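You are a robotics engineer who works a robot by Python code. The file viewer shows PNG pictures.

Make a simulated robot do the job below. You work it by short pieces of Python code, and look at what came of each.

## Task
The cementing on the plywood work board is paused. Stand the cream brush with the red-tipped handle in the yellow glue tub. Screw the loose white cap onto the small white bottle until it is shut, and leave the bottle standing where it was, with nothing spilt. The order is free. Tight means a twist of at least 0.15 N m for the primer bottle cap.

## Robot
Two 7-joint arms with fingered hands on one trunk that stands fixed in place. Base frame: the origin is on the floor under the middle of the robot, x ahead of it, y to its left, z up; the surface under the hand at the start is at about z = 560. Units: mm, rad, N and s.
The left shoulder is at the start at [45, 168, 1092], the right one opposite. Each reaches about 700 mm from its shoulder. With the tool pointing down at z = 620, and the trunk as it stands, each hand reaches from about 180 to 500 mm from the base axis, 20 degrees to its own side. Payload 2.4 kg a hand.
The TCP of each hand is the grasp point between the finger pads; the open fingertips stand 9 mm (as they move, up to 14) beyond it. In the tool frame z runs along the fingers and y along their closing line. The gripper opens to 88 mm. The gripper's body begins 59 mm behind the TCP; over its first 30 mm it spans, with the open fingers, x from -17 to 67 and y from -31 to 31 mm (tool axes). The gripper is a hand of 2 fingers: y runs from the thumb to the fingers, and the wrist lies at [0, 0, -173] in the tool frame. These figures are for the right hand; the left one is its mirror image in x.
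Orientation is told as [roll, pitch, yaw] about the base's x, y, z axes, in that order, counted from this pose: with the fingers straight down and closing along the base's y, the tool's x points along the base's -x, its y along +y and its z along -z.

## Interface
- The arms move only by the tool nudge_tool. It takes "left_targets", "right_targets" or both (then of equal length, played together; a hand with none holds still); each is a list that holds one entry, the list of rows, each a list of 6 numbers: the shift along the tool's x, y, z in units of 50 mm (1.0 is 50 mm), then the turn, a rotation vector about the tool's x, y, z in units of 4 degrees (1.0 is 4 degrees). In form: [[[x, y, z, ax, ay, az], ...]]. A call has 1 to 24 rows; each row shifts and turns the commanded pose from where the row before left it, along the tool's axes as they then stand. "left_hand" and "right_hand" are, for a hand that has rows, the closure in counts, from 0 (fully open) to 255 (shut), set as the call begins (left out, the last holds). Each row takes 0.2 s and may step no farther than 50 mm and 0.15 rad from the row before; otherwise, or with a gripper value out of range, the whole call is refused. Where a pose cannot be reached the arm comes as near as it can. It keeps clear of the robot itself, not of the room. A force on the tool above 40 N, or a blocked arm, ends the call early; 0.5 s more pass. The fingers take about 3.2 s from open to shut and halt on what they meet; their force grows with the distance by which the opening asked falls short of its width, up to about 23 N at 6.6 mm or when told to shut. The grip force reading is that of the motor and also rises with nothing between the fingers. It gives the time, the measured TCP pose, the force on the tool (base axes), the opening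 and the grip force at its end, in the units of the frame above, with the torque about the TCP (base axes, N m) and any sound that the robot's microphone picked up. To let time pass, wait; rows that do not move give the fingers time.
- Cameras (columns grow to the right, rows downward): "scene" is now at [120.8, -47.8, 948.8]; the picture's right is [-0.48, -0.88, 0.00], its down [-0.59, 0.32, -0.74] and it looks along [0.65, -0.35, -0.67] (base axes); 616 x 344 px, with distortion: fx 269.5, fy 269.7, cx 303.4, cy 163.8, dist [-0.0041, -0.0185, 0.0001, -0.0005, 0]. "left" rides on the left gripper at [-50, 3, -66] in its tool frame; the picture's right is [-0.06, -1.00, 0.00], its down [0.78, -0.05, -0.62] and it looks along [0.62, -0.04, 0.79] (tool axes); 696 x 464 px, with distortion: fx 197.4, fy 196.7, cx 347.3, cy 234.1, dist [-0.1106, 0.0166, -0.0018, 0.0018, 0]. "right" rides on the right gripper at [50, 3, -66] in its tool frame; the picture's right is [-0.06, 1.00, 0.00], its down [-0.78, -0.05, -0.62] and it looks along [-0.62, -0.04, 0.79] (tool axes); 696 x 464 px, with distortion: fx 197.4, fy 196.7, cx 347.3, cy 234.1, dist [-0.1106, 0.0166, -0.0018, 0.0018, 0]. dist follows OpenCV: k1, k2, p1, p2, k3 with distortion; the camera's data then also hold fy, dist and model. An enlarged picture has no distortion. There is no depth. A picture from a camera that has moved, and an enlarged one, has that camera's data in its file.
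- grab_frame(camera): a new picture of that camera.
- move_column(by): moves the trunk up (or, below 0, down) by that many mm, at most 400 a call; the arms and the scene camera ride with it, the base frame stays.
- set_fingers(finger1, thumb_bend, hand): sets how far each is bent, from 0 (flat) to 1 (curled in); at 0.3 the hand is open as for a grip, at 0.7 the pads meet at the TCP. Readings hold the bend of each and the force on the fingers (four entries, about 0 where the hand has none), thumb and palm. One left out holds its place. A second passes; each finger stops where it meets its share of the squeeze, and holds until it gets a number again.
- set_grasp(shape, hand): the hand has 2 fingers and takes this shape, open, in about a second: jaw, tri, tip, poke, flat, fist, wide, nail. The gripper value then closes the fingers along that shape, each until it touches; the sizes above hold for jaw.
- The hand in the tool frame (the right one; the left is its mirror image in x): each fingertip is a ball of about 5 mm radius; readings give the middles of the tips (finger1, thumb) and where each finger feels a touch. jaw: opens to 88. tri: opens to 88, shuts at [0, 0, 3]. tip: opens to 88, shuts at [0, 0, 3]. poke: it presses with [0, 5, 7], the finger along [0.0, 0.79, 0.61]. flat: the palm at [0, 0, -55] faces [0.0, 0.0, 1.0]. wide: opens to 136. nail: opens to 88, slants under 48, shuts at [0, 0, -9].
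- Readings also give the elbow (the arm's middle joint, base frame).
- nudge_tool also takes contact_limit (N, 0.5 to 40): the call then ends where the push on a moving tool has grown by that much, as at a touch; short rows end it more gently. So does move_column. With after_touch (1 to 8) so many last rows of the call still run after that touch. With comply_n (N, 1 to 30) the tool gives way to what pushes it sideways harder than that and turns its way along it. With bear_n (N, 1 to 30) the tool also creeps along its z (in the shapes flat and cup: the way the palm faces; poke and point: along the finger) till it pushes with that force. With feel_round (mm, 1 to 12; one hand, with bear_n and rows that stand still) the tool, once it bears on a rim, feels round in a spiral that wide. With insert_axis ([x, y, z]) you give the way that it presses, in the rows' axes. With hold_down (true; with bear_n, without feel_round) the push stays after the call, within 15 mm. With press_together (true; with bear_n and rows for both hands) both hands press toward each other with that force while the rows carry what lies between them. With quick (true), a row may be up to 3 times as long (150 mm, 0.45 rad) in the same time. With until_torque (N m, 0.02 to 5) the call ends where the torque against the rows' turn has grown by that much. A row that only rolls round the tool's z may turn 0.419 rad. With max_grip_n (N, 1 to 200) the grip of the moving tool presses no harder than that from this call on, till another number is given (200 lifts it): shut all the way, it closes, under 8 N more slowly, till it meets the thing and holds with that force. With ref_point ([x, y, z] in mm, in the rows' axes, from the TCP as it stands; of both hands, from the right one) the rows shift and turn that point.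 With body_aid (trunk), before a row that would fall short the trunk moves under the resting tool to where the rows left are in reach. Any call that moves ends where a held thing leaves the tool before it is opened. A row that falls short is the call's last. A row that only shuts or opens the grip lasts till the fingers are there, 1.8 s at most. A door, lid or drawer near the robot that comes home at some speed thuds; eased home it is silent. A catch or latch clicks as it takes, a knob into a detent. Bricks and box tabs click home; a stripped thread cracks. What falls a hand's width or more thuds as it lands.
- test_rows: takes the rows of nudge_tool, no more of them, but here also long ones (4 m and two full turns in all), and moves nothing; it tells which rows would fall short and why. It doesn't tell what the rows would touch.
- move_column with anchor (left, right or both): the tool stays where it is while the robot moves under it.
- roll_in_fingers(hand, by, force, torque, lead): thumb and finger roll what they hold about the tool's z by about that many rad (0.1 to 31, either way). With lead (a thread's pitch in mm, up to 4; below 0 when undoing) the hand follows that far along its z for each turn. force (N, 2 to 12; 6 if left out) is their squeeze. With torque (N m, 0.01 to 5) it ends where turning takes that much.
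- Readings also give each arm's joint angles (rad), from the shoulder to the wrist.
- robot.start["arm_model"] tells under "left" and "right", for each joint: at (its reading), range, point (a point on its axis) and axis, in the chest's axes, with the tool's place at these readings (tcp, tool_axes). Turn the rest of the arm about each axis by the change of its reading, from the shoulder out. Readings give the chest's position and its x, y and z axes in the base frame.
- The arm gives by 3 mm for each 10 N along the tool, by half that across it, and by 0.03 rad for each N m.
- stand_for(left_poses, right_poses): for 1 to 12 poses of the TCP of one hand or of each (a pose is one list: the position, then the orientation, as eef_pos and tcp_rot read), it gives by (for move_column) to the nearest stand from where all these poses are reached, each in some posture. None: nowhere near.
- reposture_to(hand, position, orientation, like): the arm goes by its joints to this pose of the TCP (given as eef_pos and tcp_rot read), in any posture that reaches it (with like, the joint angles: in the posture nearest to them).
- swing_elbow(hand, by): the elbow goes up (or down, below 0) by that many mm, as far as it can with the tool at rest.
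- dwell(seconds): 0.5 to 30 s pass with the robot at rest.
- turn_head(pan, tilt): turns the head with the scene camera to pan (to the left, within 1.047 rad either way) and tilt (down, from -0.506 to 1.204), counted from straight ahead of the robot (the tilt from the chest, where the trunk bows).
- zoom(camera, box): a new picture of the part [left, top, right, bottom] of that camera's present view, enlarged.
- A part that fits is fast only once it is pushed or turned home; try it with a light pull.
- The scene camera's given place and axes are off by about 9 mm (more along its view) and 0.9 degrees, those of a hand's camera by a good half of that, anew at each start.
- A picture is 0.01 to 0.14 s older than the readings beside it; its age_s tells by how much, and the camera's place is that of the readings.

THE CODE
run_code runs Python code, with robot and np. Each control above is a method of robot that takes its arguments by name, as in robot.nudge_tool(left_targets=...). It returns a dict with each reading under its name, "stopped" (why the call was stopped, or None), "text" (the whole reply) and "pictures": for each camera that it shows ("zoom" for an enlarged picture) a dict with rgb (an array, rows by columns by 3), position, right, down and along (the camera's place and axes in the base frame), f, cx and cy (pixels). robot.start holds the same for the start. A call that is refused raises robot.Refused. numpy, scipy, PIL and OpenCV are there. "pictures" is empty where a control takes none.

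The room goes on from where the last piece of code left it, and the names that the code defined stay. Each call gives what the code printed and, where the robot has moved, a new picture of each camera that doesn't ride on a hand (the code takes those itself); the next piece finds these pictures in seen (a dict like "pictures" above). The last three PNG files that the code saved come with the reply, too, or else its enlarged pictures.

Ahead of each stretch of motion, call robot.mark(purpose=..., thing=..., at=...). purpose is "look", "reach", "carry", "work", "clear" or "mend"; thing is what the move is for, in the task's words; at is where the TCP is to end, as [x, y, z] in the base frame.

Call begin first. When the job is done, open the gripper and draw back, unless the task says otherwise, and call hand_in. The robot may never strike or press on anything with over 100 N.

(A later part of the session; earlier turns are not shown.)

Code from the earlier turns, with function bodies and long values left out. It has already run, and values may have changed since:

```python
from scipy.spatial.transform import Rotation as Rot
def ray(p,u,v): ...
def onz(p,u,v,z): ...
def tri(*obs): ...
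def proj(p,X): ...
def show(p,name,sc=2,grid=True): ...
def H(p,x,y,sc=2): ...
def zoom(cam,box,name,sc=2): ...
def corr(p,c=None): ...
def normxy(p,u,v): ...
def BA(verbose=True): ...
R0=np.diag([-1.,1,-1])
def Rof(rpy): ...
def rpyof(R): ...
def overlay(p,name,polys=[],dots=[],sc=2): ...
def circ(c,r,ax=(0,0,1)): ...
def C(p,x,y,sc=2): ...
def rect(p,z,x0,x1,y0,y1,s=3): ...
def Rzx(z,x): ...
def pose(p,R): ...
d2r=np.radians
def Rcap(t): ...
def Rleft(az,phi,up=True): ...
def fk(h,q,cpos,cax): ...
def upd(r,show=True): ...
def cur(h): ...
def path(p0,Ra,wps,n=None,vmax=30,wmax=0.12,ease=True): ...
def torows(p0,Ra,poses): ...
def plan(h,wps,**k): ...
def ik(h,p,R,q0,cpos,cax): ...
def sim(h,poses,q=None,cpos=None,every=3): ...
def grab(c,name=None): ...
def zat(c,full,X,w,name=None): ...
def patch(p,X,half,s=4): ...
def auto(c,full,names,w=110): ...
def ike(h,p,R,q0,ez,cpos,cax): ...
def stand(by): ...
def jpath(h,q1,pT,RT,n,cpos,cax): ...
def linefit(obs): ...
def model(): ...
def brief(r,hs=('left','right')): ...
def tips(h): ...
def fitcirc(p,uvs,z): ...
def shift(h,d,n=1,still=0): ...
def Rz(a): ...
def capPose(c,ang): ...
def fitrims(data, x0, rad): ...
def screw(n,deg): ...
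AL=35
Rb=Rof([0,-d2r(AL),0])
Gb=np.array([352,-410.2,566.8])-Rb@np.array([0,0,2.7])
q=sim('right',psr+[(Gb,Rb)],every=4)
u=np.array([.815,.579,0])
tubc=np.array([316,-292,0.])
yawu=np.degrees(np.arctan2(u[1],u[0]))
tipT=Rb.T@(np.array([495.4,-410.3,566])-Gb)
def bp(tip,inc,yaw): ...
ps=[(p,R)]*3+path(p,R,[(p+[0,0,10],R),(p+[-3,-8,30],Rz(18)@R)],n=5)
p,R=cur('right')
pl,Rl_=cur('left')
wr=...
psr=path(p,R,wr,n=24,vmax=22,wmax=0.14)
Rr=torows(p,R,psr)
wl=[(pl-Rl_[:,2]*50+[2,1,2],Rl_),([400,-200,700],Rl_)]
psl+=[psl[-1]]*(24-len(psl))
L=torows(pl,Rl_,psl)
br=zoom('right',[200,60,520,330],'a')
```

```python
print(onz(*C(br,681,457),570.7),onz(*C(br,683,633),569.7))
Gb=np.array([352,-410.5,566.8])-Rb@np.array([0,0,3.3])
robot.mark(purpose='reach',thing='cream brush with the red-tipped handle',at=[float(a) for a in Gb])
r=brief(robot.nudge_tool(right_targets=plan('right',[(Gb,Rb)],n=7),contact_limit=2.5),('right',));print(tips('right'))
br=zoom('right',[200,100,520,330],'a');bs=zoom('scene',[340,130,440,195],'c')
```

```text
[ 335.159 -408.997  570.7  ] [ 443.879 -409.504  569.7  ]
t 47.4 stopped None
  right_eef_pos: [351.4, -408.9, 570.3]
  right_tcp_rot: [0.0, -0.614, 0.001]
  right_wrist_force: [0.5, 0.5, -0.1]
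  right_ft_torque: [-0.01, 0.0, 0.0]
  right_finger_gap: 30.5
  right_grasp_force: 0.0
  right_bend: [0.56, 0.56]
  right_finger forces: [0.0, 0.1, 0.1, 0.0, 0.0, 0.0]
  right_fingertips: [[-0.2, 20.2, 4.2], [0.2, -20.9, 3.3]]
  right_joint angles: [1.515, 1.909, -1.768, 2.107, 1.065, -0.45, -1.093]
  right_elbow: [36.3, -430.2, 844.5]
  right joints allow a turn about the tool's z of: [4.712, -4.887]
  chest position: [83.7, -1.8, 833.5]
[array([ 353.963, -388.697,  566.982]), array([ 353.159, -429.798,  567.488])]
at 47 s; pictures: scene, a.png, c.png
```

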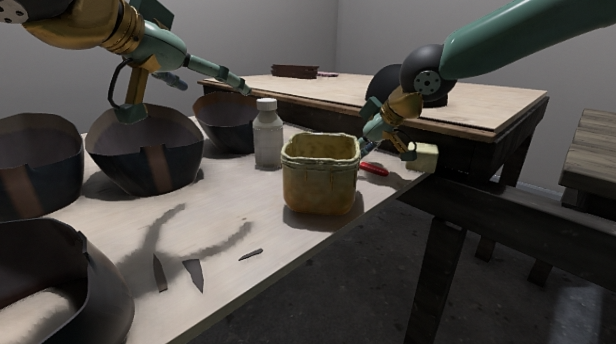

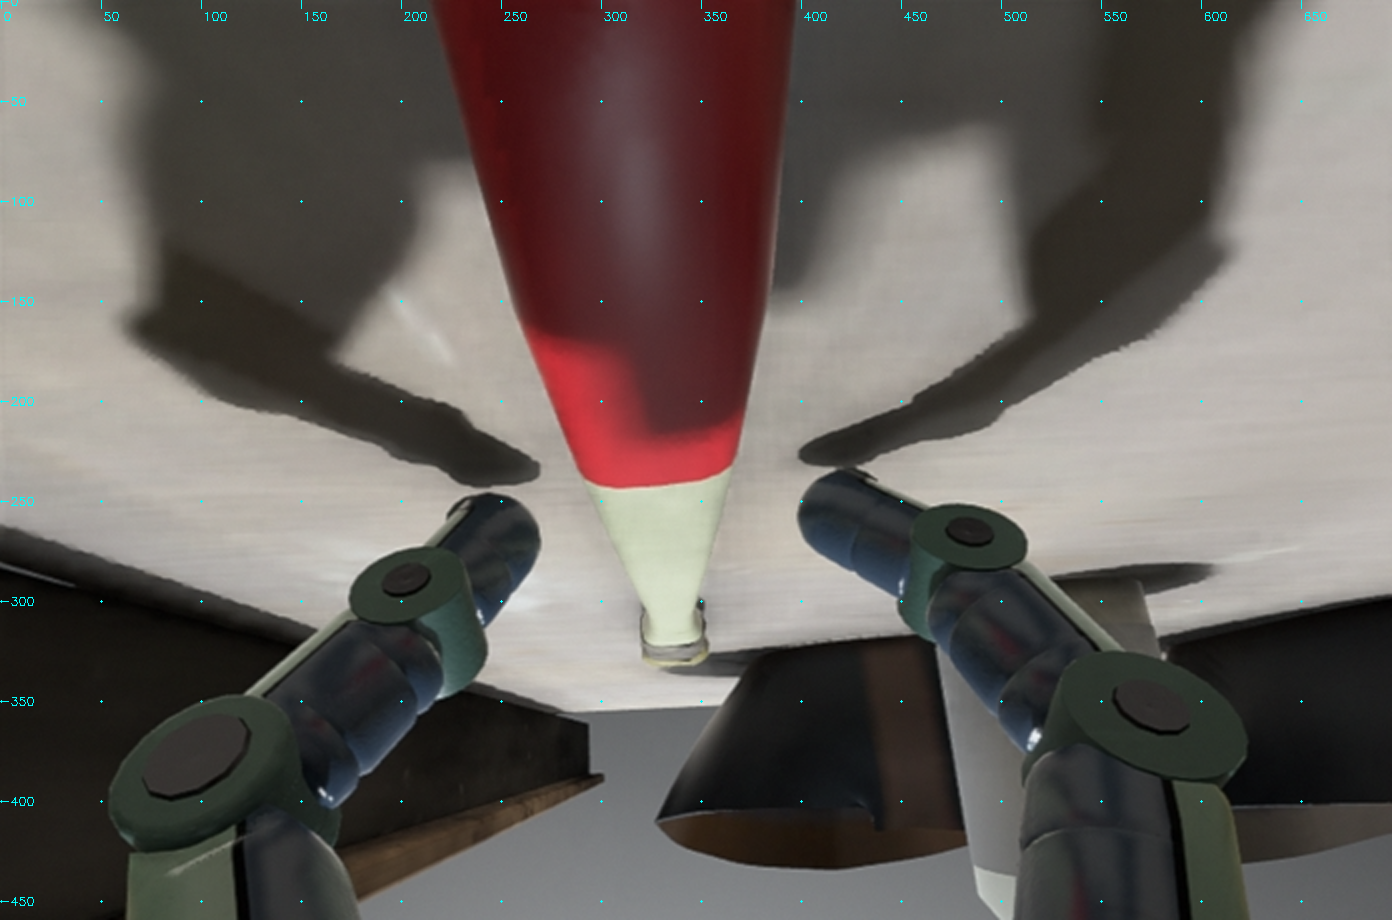

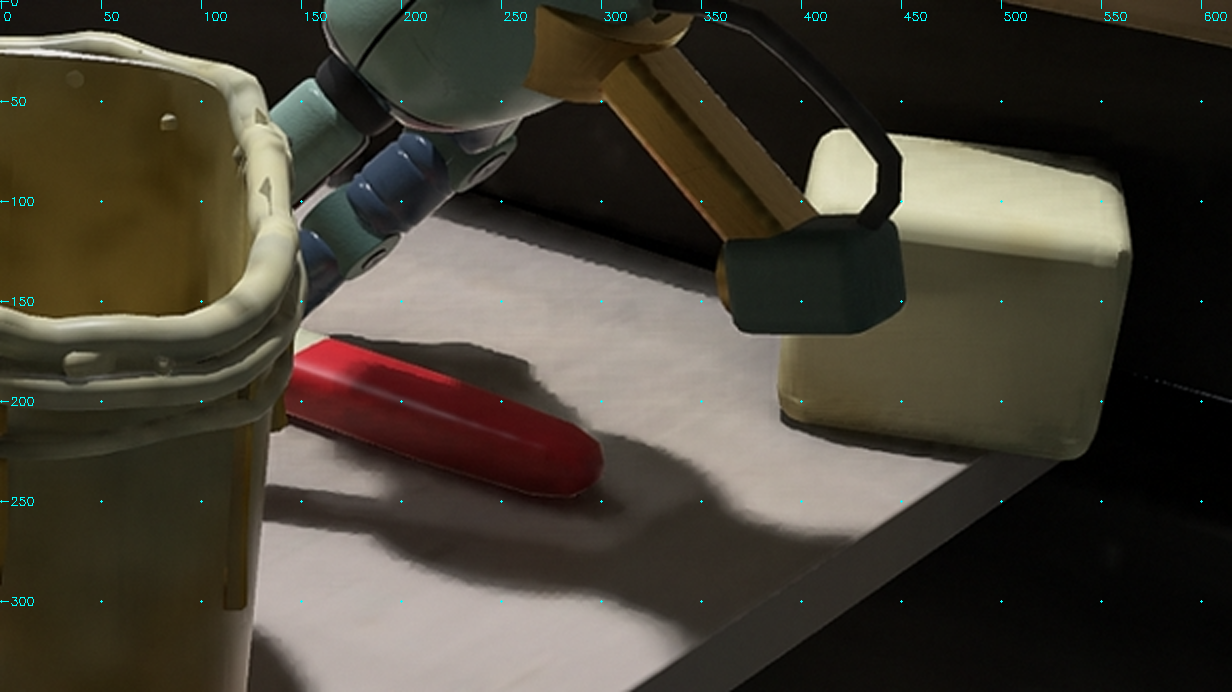

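```python
robot.mark(purpose='reach',thing='cream brush with the red-tipped handle',at=[351,-410,568.6])
r=brief(robot.nudge_tool(right_targets=shift('right',[0,-1,-1.7],1,5),right_hand=255,max_grip_n=16),('right',));print(tips('right'))
br=zoom('right',[200,100,520,330],'a');bs=zoom('scene',[340,130,440,195],'c')
```

```text
t 48.8 stopped None
  right_eef_pos: [351.7, -411.7, 569.8]
  right_tcp_rot: [-0.002, -0.614, 0.002]
  right_wrist_force: [-0.2, -1.7, 2.6]
  right_mean force: [-0.09, -1.07, 3.89]
  right_ft_torque: [-0.04, -0.01, 0.0]
  right_finger_gap: 10.0
  right_grasp_force: 16.0
  right_bend: [0.67, 0.65]
  right_finger forces: [15.5, 0.0, 0.0, 0.0, 16.7, 0.0]
  right_fingertips: [[-0.4, 10.2, 3.3], [0.2, -9.7, 2.4]]
  right_touch: [[-0.3, 6.8, 3.3], [0.4, -7.8, 3.0]]
  right_joint angles: [1.513, 1.904, -1.772, 2.098, 1.063, -0.443, -1.093]
  right_elbow: [36.2, -434.3, 846.6]
  right joints allow a turn about the tool's z of: [4.712, -4.887]
  chest position: [83.6, -1.7, 833.5]
[array([ 353.92 , -401.502,  567.317]), array([ 352.927, -421.402,  567.739])]
at 49 s; pictures: scene, a.png, c.png
```

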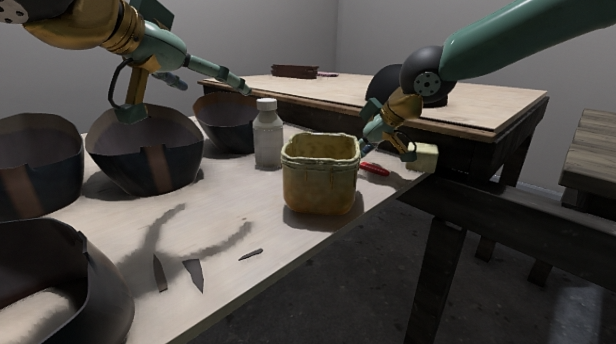

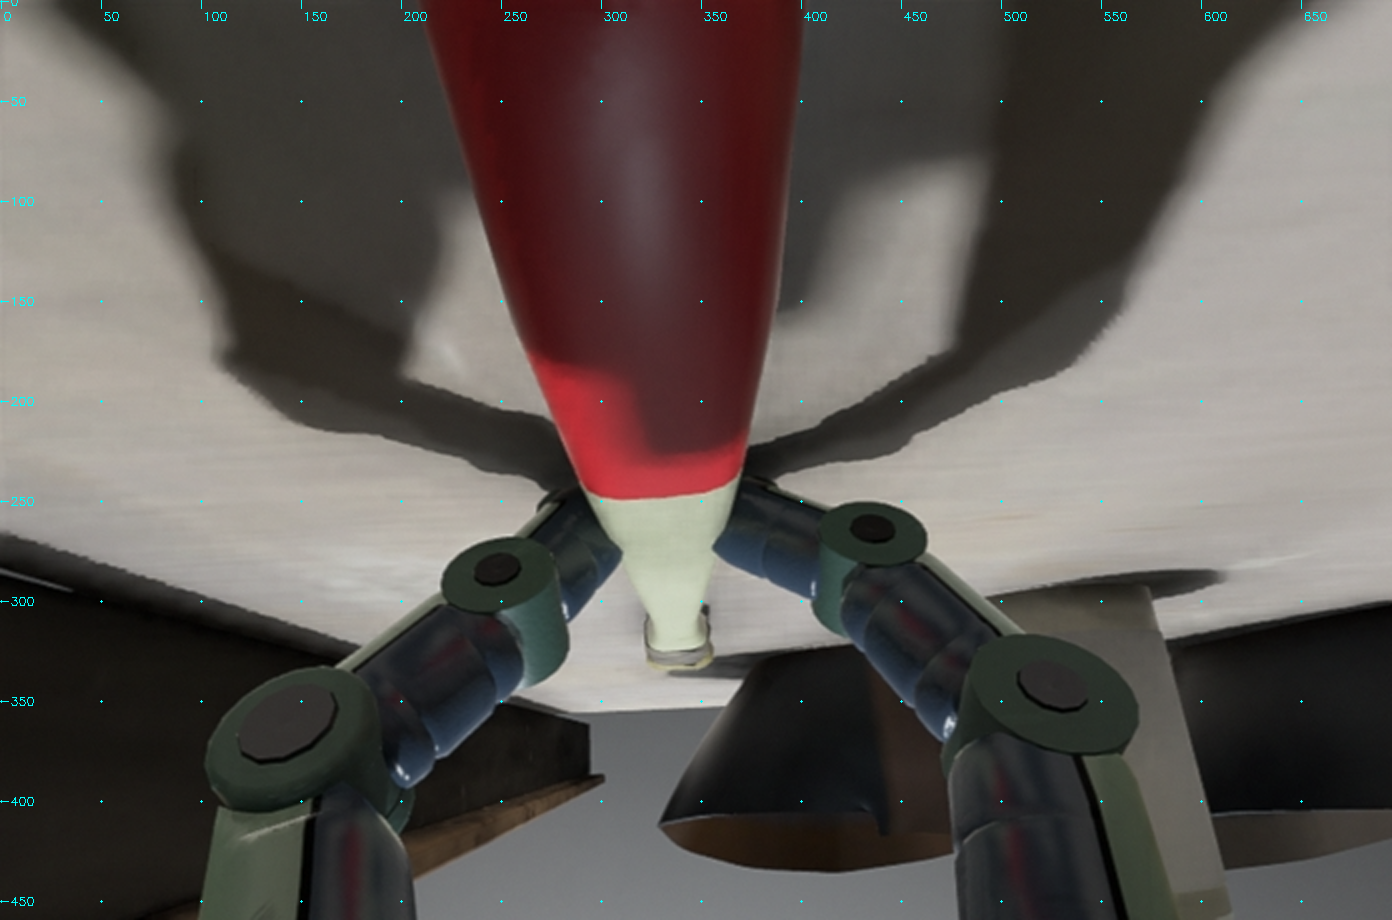

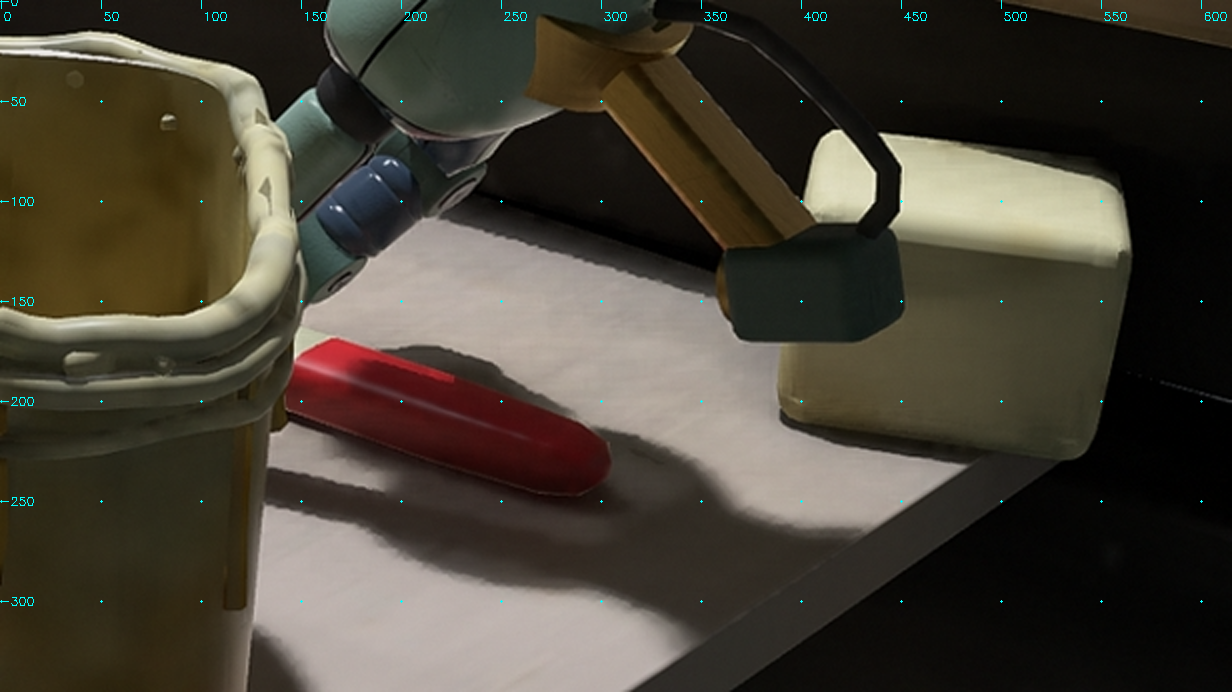

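```python
robot.mark(purpose='carry',thing='cream brush with the red-tipped handle',at=[351,-410,700])
r=brief(robot.move_column(by=130))
br=zoom('right',[200,100,520,330],'a');f6=grab('scene');bs=zat('scene',f6,[380,-380,660],220,'c');fl=grab('left','b')
```

```text
t 50.9 stopped None
  left_eef_pos: [399.9, -199.1, 829.4]
  left_tcp_rot: [0.006, 1.049, 1.975]
  left_wrist_force: [-0.1, 0.8, 0.1]
  left_ft_torque: [-0.01, 0.0, 0.0]
  left_finger_gap: 76.0
  left_grasp_force: 0.0
  left_bend: [0.35, 0.35]
  left_finger forces: [0.0, 0.1, 0.1, 0.0, 0.1, 0.0]
  left_fingertips: [[-0.2, 43.4, 3.7], [0.3, -43.6, 3.4]]
  left_joint angles: [1.761, 0.176, -1.73, 1.855, 0.675, -0.604, -0.546]
  left_elbow: [341.5, 188.2, 957.5]
  right_eef_pos: [351.5, -412.1, 698.9]
  right_tcp_rot: [0.004, -0.613, 0.002]
  right_wrist_force: [0.5, 0.2, -0.2]
  right_ft_torque: [0.0, 0.0, 0.0]
  right_finger_gap: 9.4
  right_grasp_force: 7.1
  right_bend: [0.66, 0.66]
  right_finger forces: [7.3, 0.0, 0.0, 0.0, 7.2, 0.1]
  right_fingertips: [[-0.4, 10.2, 3.3], [-0.1, -11.1, 2.1]]
  right_touch: [[0.3, 7.3, 3.7], [0.2, -8.1, 4.3]]
  right_joint angles: [0.538, 1.836, -1.054, 2.011, 0.932, -0.286, -0.78]
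  right_elbow: [63.7, -433.8, 1011.5]
  chest position: [51.6, -1.6, 964.2]
at 51 s; pictures: scene, a.png, c.png, b.png
```

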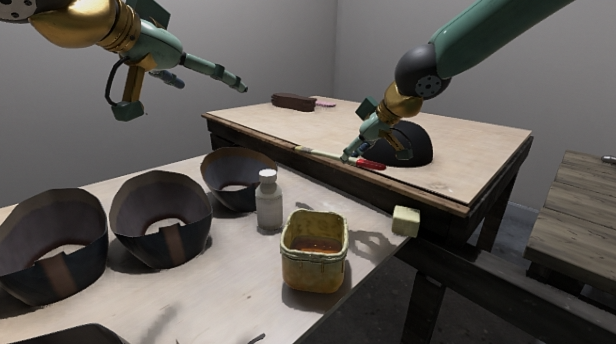

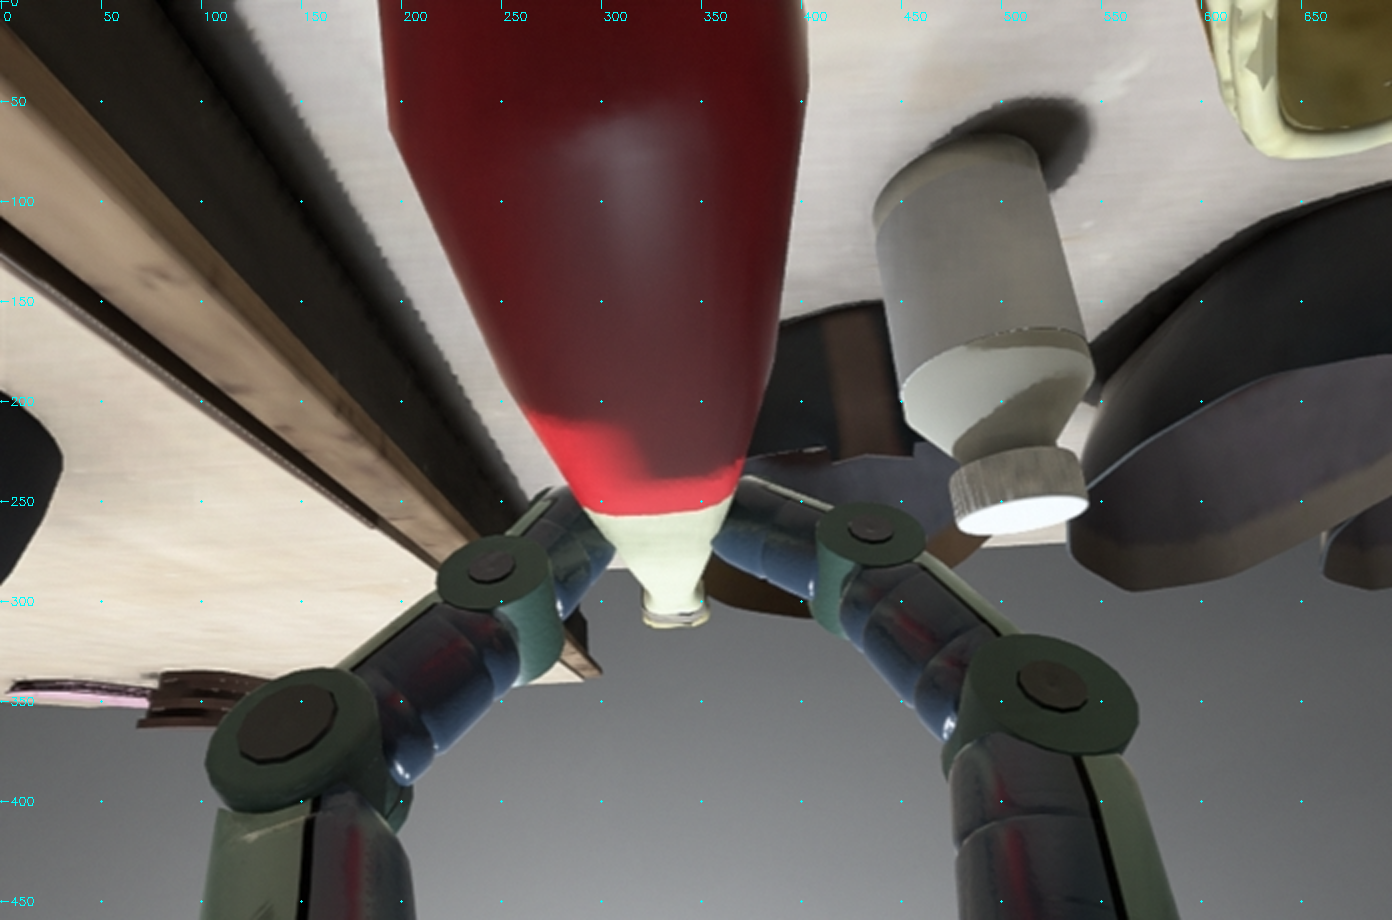

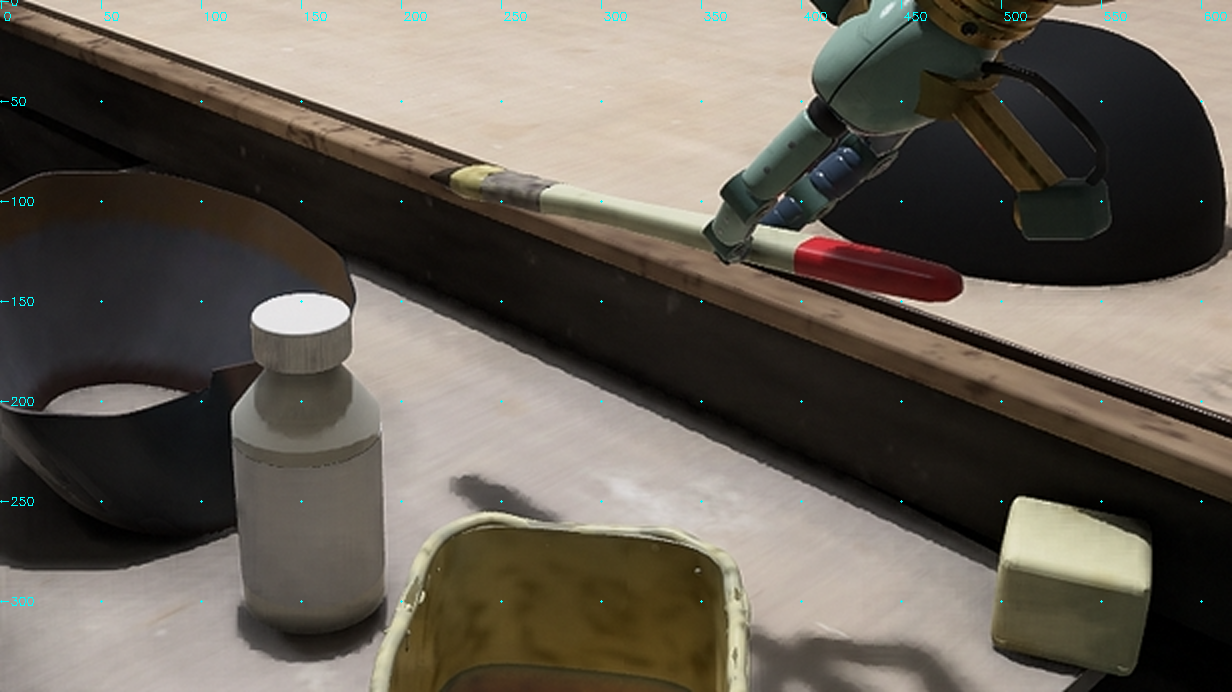

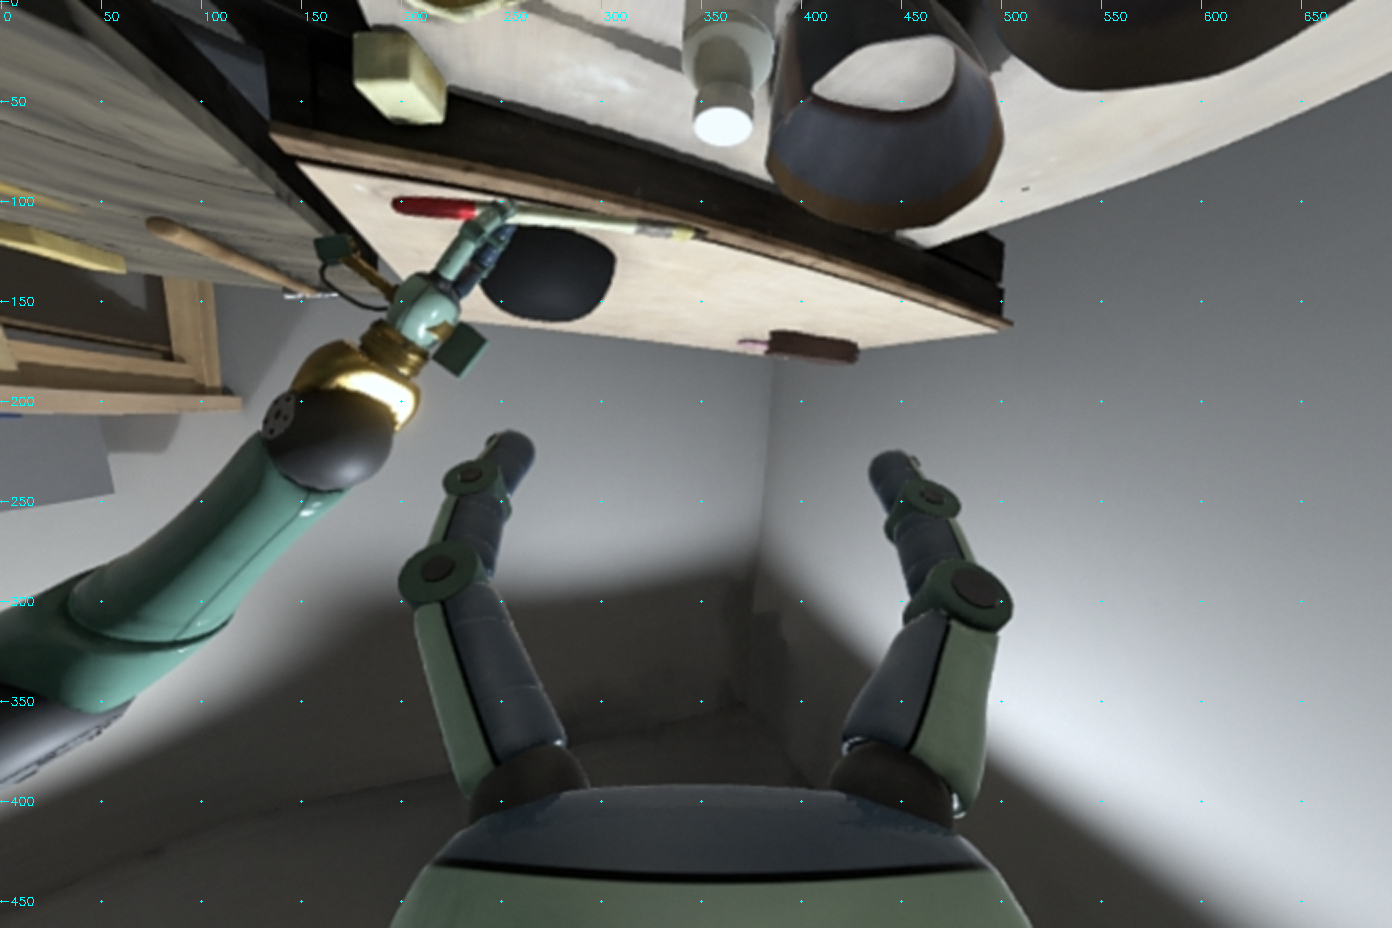

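```python
p,R=cur('right')
def onplane(pp,x,y,p0,n):
    o,d=ray(*C(pp,x,y));return o+d*((p0-o)@n)/(d@n)
bl=zoom('left',[185,85,365,135],'b')
for nm,a,b in (('tip',(432,176),(708,236)),('ferr',(545,198),(637,227)),('redline',(797,256),(474,211)),('end',(963,286),(392,204))):
    X,e=tri(C(bs,*a),C(fl,*b));print(nm,X,e,(R.T@(X-p)).round(1),(R.T@(onplane(fl,*b,p,R[:,1])-p)).round(1))
print(tipT)
```

```text
tip [ 497.3 -408.   680.2] [0.5, 0.5] [-108.5    3.4   99.2] [-109.1   -0.   100.9]
ferr [ 441.6 -410.7  685.5] [0.1, 0.1] [-66.    1.   62.8] [-66.    0.   63.2]
redline [ 334.4 -406.9  697.5] [0.2, 0.2] [14.8  5.3 -8.7] [16.3 -0.  -7.4]
end [ 286.1 -415.9  698.9] [1.4, 1.4] [ 53.5  -3.5 -37.6] [ 52.9   0.  -37.3]
[-117.008   -0.1     85.606]
at 51 s; pictures: b.png
```

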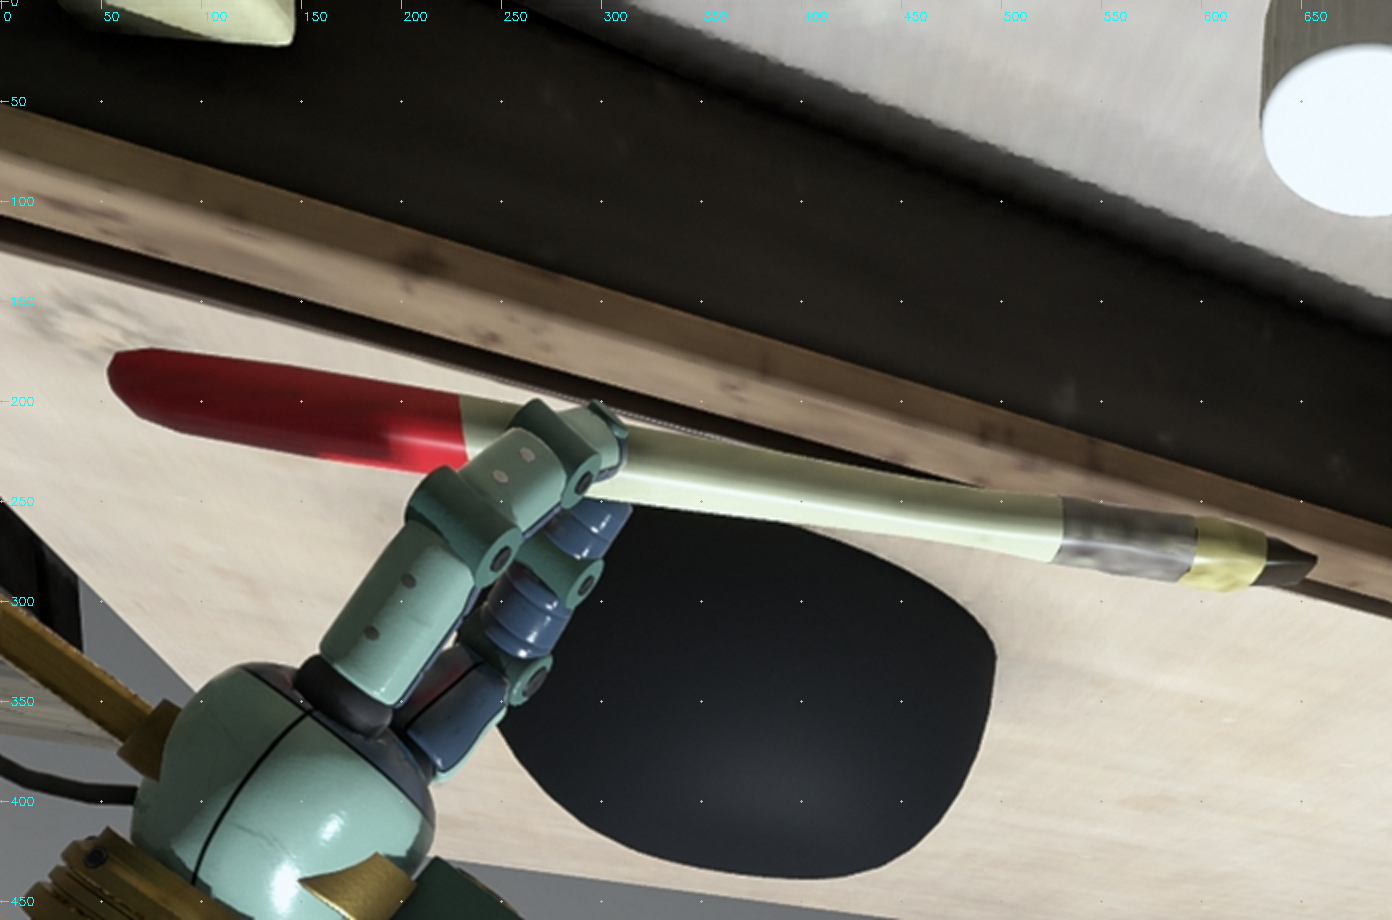

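```python
tipT=np.array([-107.5,0.5,99.]);endT=np.array([53,0,-37.5])
def bp(tip,inc,yaw):
    b=tipT-endT;a=np.arctan2(b[2],-b[0])   # incline of the brush with the tool upright
    Rn=Rz(yaw)@Rot.from_rotvec([0,d2r(inc)-a,0]).as_matrix()@R0;return np.array(tip,float)-Rn@tipT,Rn
wps=[bp([415,-375,676],17,14),bp([352,-318,668],27,29),bp(tubc+8*u+[0,0,652],34,yawu)]
ps=path(p,R,wps,vmax=22,wmax=0.085);print(len(ps));sim('right',ps)
rows=torows(p,R,ps)
t=robot.test_rows(right_targets=torows(p,R,ps+[bp(tubc+22*u+[0,0,600],48,yawu),bp(tubc+28*u+[0,0,566],50,yawu)]))['text'];print(t)
if t.startswith('every row'):
    robot.mark(purpose='carry',thing='cream brush with the red-tipped handle',at=[float(a) for a in wps[-1][0]])
    r=brief(robot.nudge_tool(right_targets=rows),('right',))
    br=zoom('right',[200,100,520,330],'a');f6=grab('scene');bs=zat('scene',f6,[280,-320,655],260,'c');fl=grab('left','b')
```

```text
12
0 [ 344. -412.  701.] [ 0.47  1.86 -1.02  2.01  1.02 -0.26 -0.86] 0.1 elbow [  67. -434. 1018.]
3 [ 295. -410.  719.] [-0.04  2.24 -0.87  2.09  1.12  0.13 -0.88] 0.1 elbow [ 121. -393. 1104.]
6 [ 258. -398.  734.] [-0.18  2.45 -0.91  2.17  0.99  0.29 -0.85] 0.0 elbow [ 155. -356. 1137.]
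9 [ 233. -370.  739.] [-0.21  2.57 -0.88  2.3   0.81  0.22 -0.79] 0.1 elbow [ 169. -333. 1152.]
11 [ 227. -356.  738.] [-0.19  2.57 -0.83  2.36  0.35  0.12 -0.36] 0.3 elbow [ 165. -332. 1155.]
every row is in reach
right fingertips at the last pose, as now bent (base frame): [[260.0, -318.0, 678.0], [272.0, -336.0, 678.0]]
t 53.7 stopped None
  right_eef_pos: [226.2, -353.7, 739.1]
  right_tcp_rot: [0.001, -0.111, 0.618]
  right_wrist_force: [-0.6, 0.2, -0.2]
  right_ft_torque: [-0.03, 0.03, 0.01]
  right_finger_gap: 9.4
  right_grasp_force: 6.8
  right_bend: [0.66, 0.66]
  right_finger forces: [7.2, 0.0, 0.0, 0.1, 7.3, 0.0]
  right_fingertips: [[-0.4, 10.2, 3.3], [-0.1, -11.1, 2.1]]
  right_touch: [[-0.4, 7.2, 3.5], [0.2, -8.0, 4.3]]
  right_joint angles: [-0.157, 2.559, -0.833, 2.375, 0.192, 0.103, -0.209]
  right_elbow: [155.7, -332.0, 1155.5]
  right joints allow a turn about the tool's z of: [3.316, -4.189]
  chest position: [51.8, -1.1, 964.4]
at 54 s; pictures: scene, a.png, c.png, b.png
```

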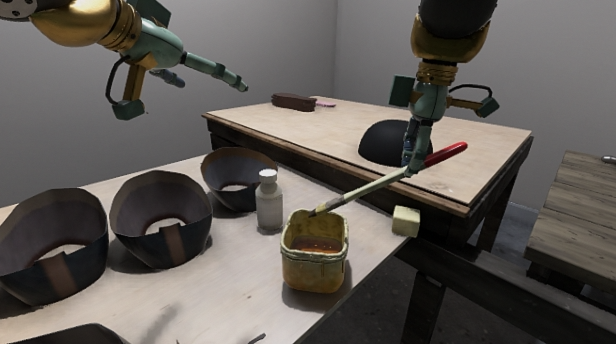

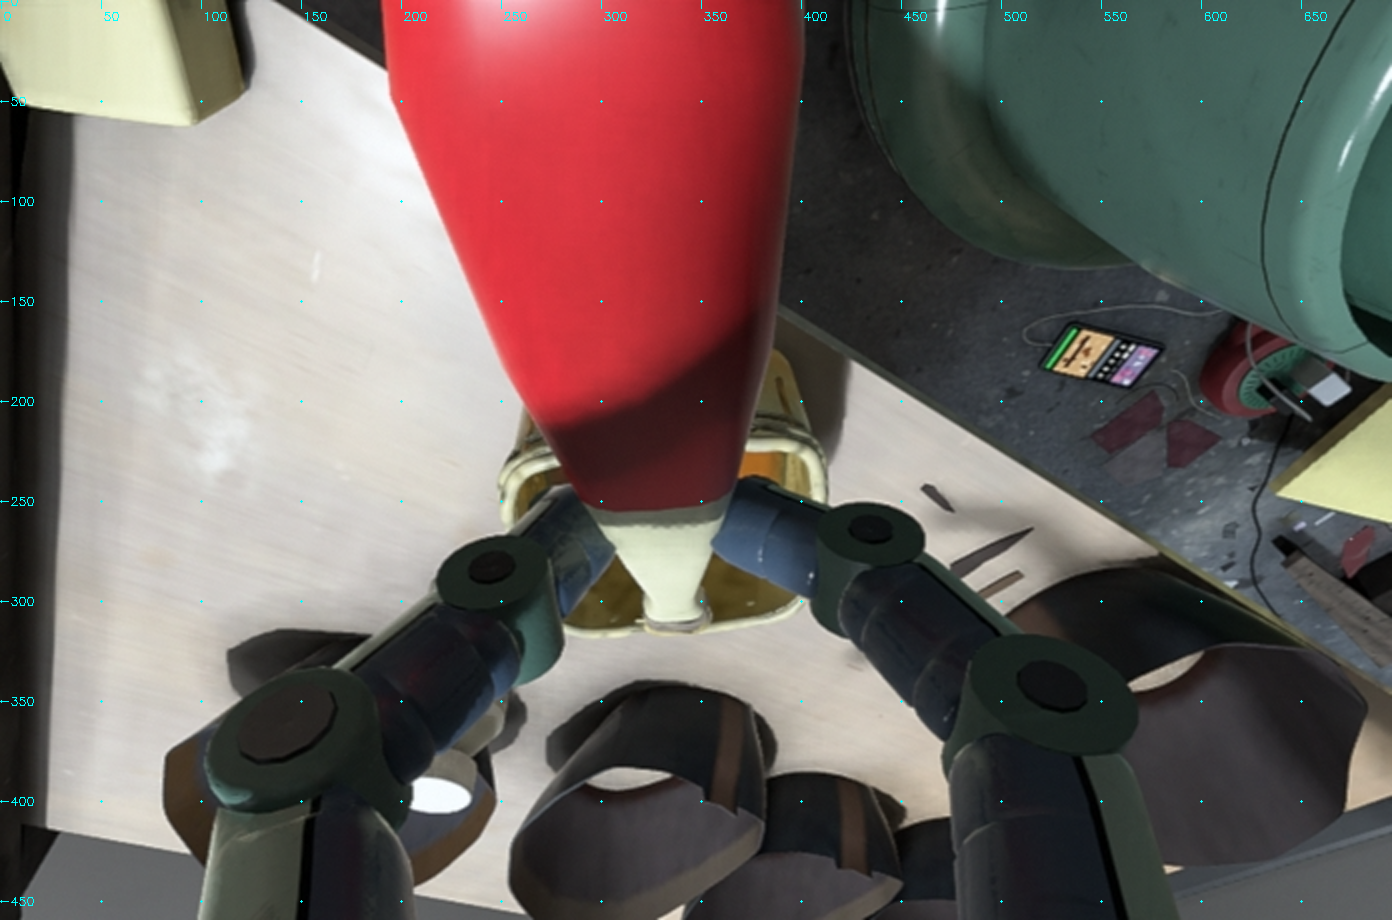

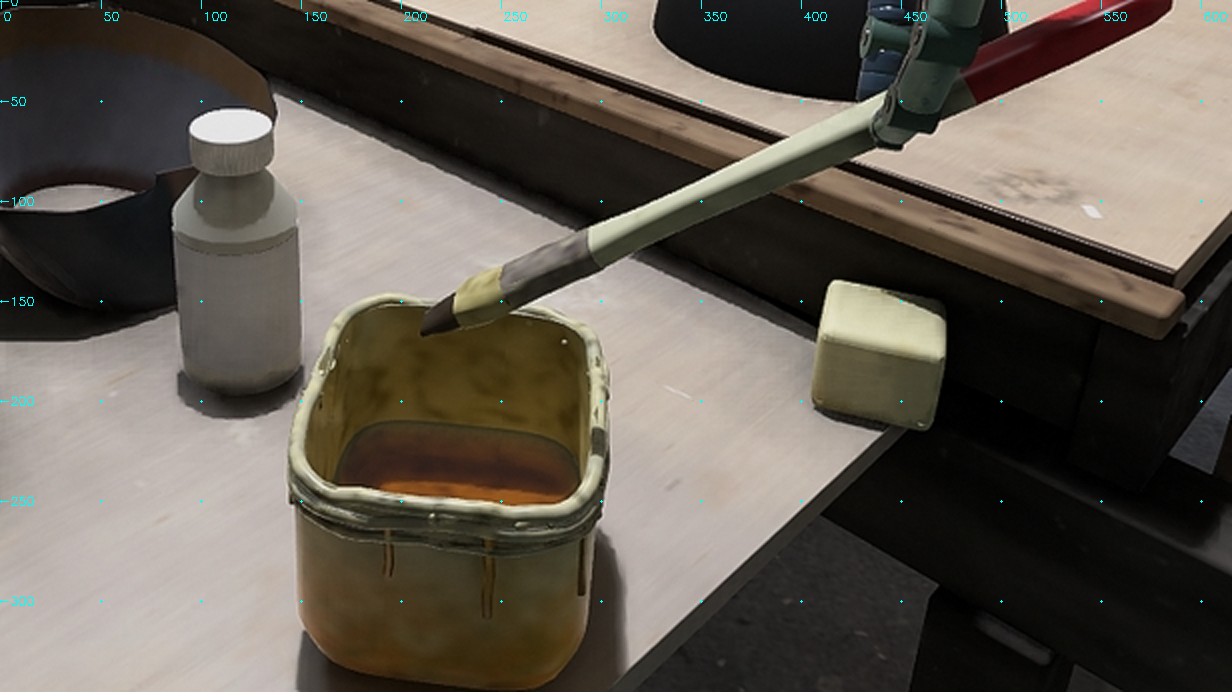

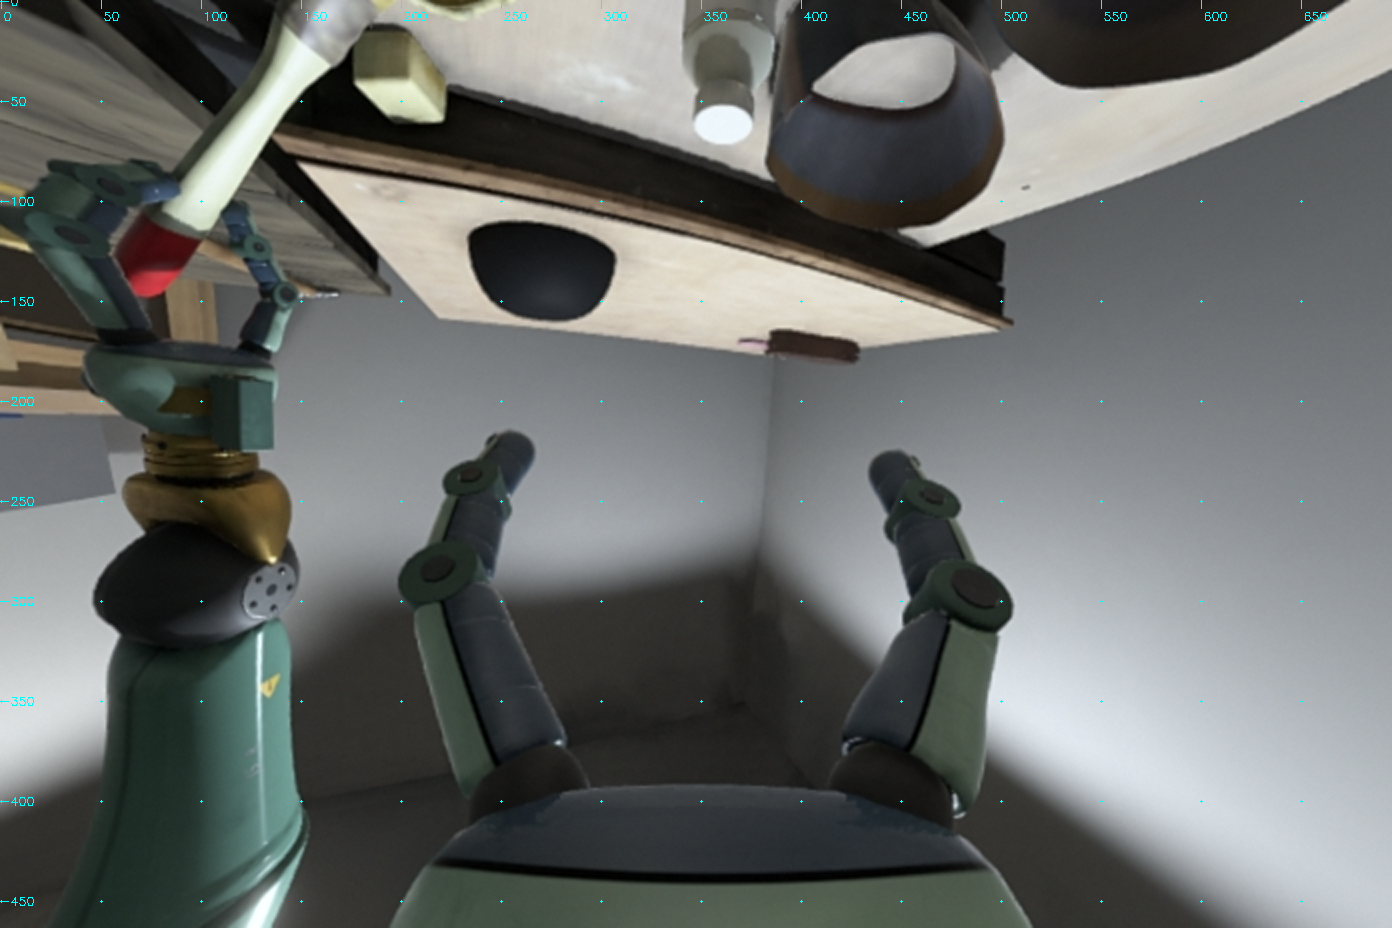

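```python
p,R=cur('right');X=onplane(bs,420,334,p,R[:,1]);print(X,R.T@(X-p),(X-tubc)@u,np.cross(u,X-tubc)[2])
wps=[bp(tubc+15*u+[0,0,612],45,yawu),bp(tubc+24*u+[0,0,575],50,yawu)]
ps=path(p,R,wps,n=12)
robot.mark(purpose='carry',thing='cream brush with the red-tipped handle',at=[float(a) for a in wps[-1][0]])
r=brief(robot.nudge_tool(right_targets=torows(p,R,ps),contact_limit=2.5),('right',))
p,R=cur('right');X=p+R@tipT;print(X,(X-tubc)@u,np.cross(u,X-tubc)[2])
br=zoom('right',[200,100,520,330],'a');bs=zat('scene',f6,[290,-315,635],200)
overlay(bs,'c',[np.array([p+R@tipT,p+R@endT])])
```

```text
[ 323.486 -284.42   653.611] [-109.229    0.      98.192] 10.490060575301793 1.8437191003582036
t 57.1 stopped None
  right_eef_pos: [263.3, -330.8, 689.9]
  right_tcp_rot: [-0.002, 0.168, 0.617]
  right_wrist_force: [0.3, -0.4, -0.8]
  right_ft_torque: [0.01, -0.01, -0.02]
  right_finger_gap: 9.4
  right_grasp_force: 8.0
  right_bend: [0.66, 0.66]
  right_finger forces: [7.4, 0.1, 0.1, 0.2, 7.4, 0.1]
  right_fingertips: [[-0.4, 10.2, 3.3], [-0.1, -11.1, 2.1]]
  right_touch: [[-0.4, 6.0, 4.1], [0.0, -8.1, 4.1]]
  right_joint angles: [-0.522, 2.538, -0.344, 2.236, -1.391, 0.349, 1.682]
  right_elbow: [229.2, -328.5, 1106.9]
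  right joints allow a turn about the tool's z of: [1.396, -4.712]
  chest position: [52.3, 0.0, 963.9]
[ 336.068 -278.809  574.318] 23.993122908141736 -0.8685944212809193
at 57 s; pictures: scene, a.png, c.png
```

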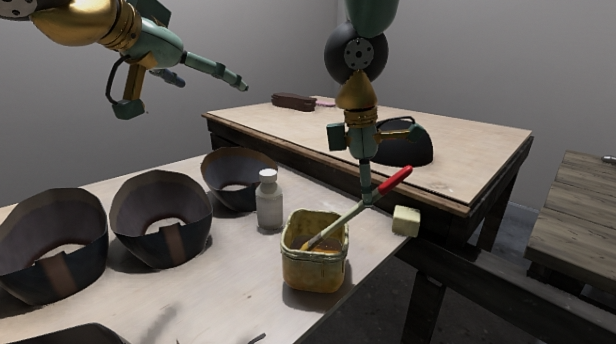

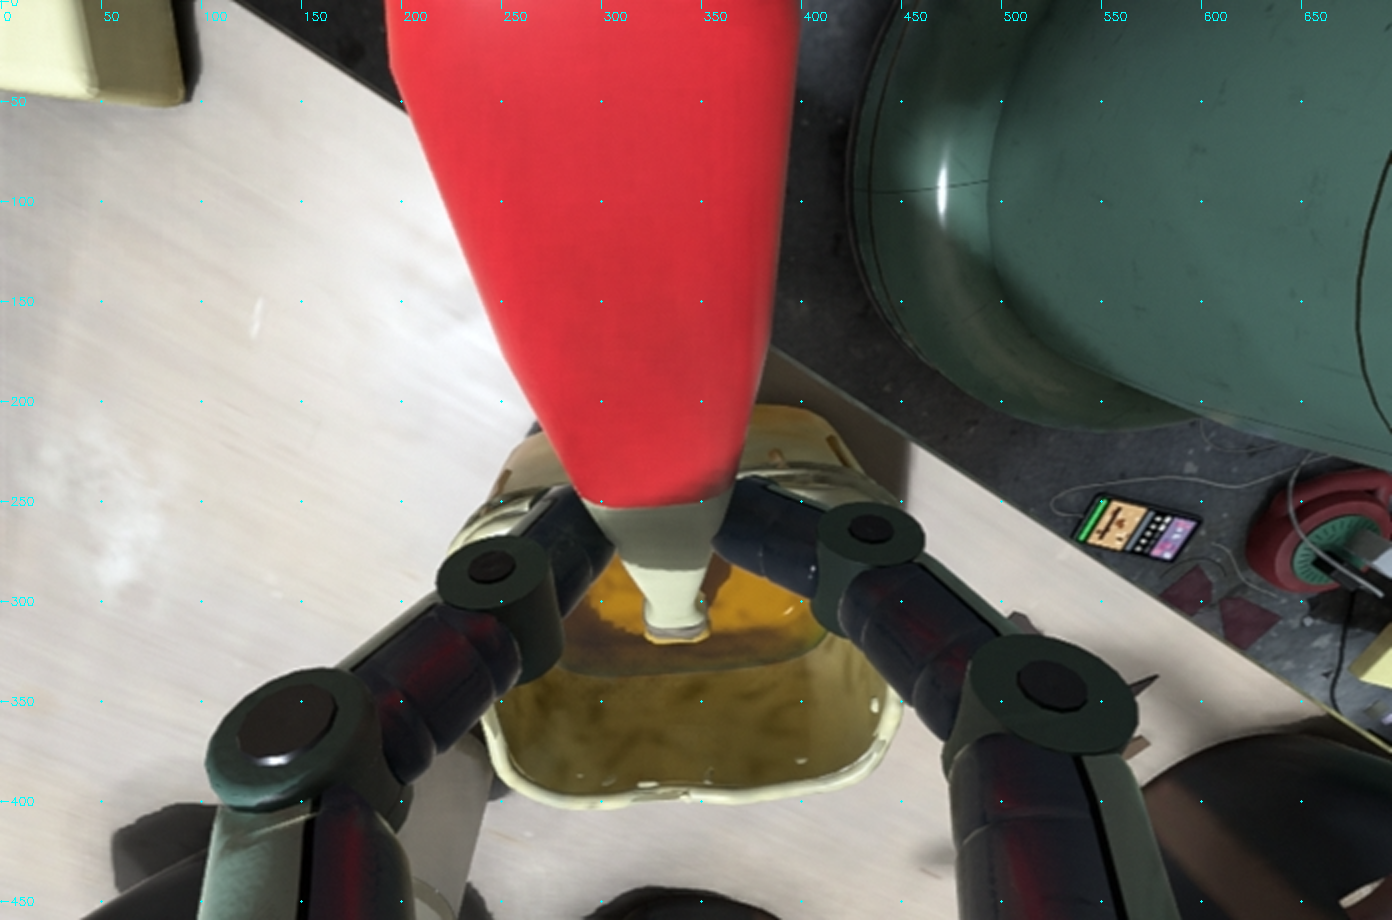

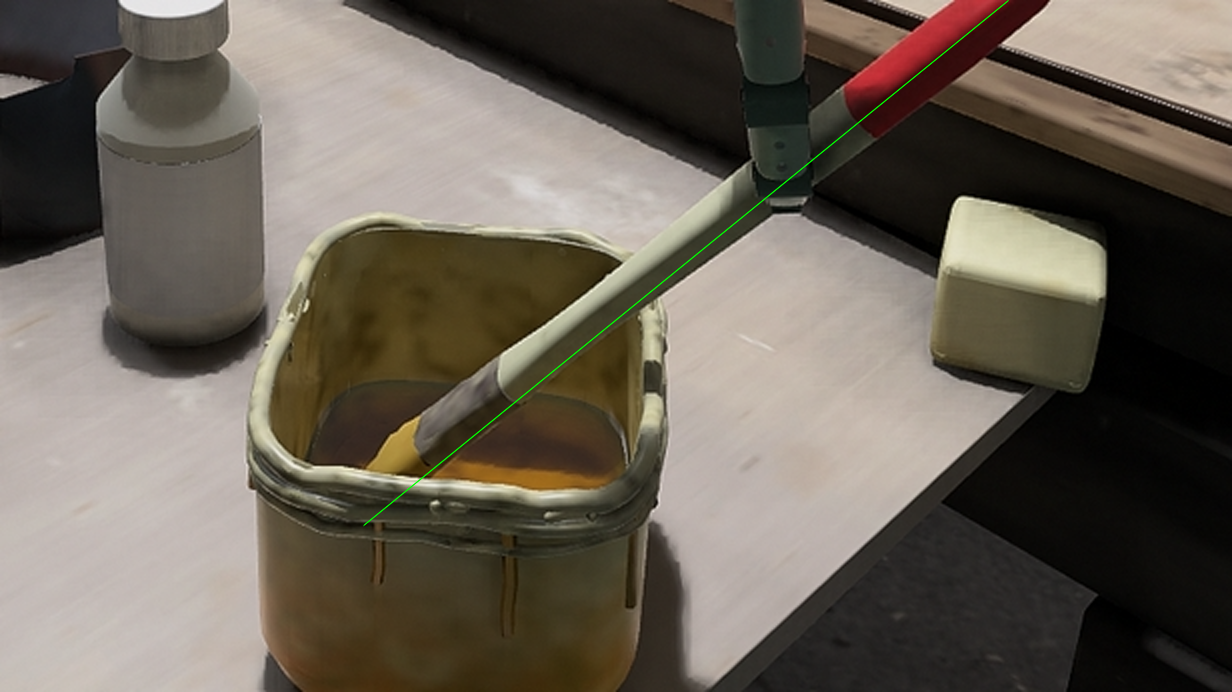

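```python
tipT=np.array([-110.8,.5,95.3]);endT=np.array([54.4,0,-35.6])
d=3*u+[0,0,-13]
robot.mark(purpose='carry',thing='cream brush with the red-tipped handle',at=[float(a) for a in p+d])
r=brief(robot.nudge_tool(right_targets=shift('right',d,7),contact_limit=1.8),('right',))
p,R=cur('right');X=p+R@tipT;print(X,(X-tubc)@u,np.cross(u,X-tubc)[2])
br=zoom('right',[200,100,520,330],'a');bs=zat('scene',f6,[290,-315,635],200)
overlay(bs,'c',[np.array([p+R@tipT,p+R@endT])],[tubc-38.5*u+[0,0,630]])
```

```text
t 58.9 stopped None
  right_eef_pos: [266.8, -329.3, 677.1]
  right_tcp_rot: [-0.002, 0.166, 0.617]
  right_wrist_force: [0.4, -0.2, -0.3]
  right_ft_torque: [-0.04, -0.02, -0.04]
  right_finger_gap: 9.4
  right_grasp_force: 6.9
  right_bend: [0.66, 0.66]
  right_finger forces: [7.3, 0.0, 0.0, 0.0, 7.3, 0.0]
  right_fingertips: [[-0.4, 10.2, 3.3], [-0.1, -11.1, 2.1]]
  right_touch: [[-0.5, 7.1, 4.0], [0.1, -8.7, 4.3]]
  right_joint angles: [-0.524, 2.334, -0.232, 2.208, -1.58, 0.552, 1.794]
  right_elbow: [206.0, -367.9, 1078.4]
  right joints allow a turn about the tool's z of: [1.222, -4.712]
  chest position: [51.3, -2.1, 964.5]
[ 342.905 -274.932  564.801] 31.810037038744667 -1.6680281195011943
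at 59 s; pictures: scene, a.png, c.png
```

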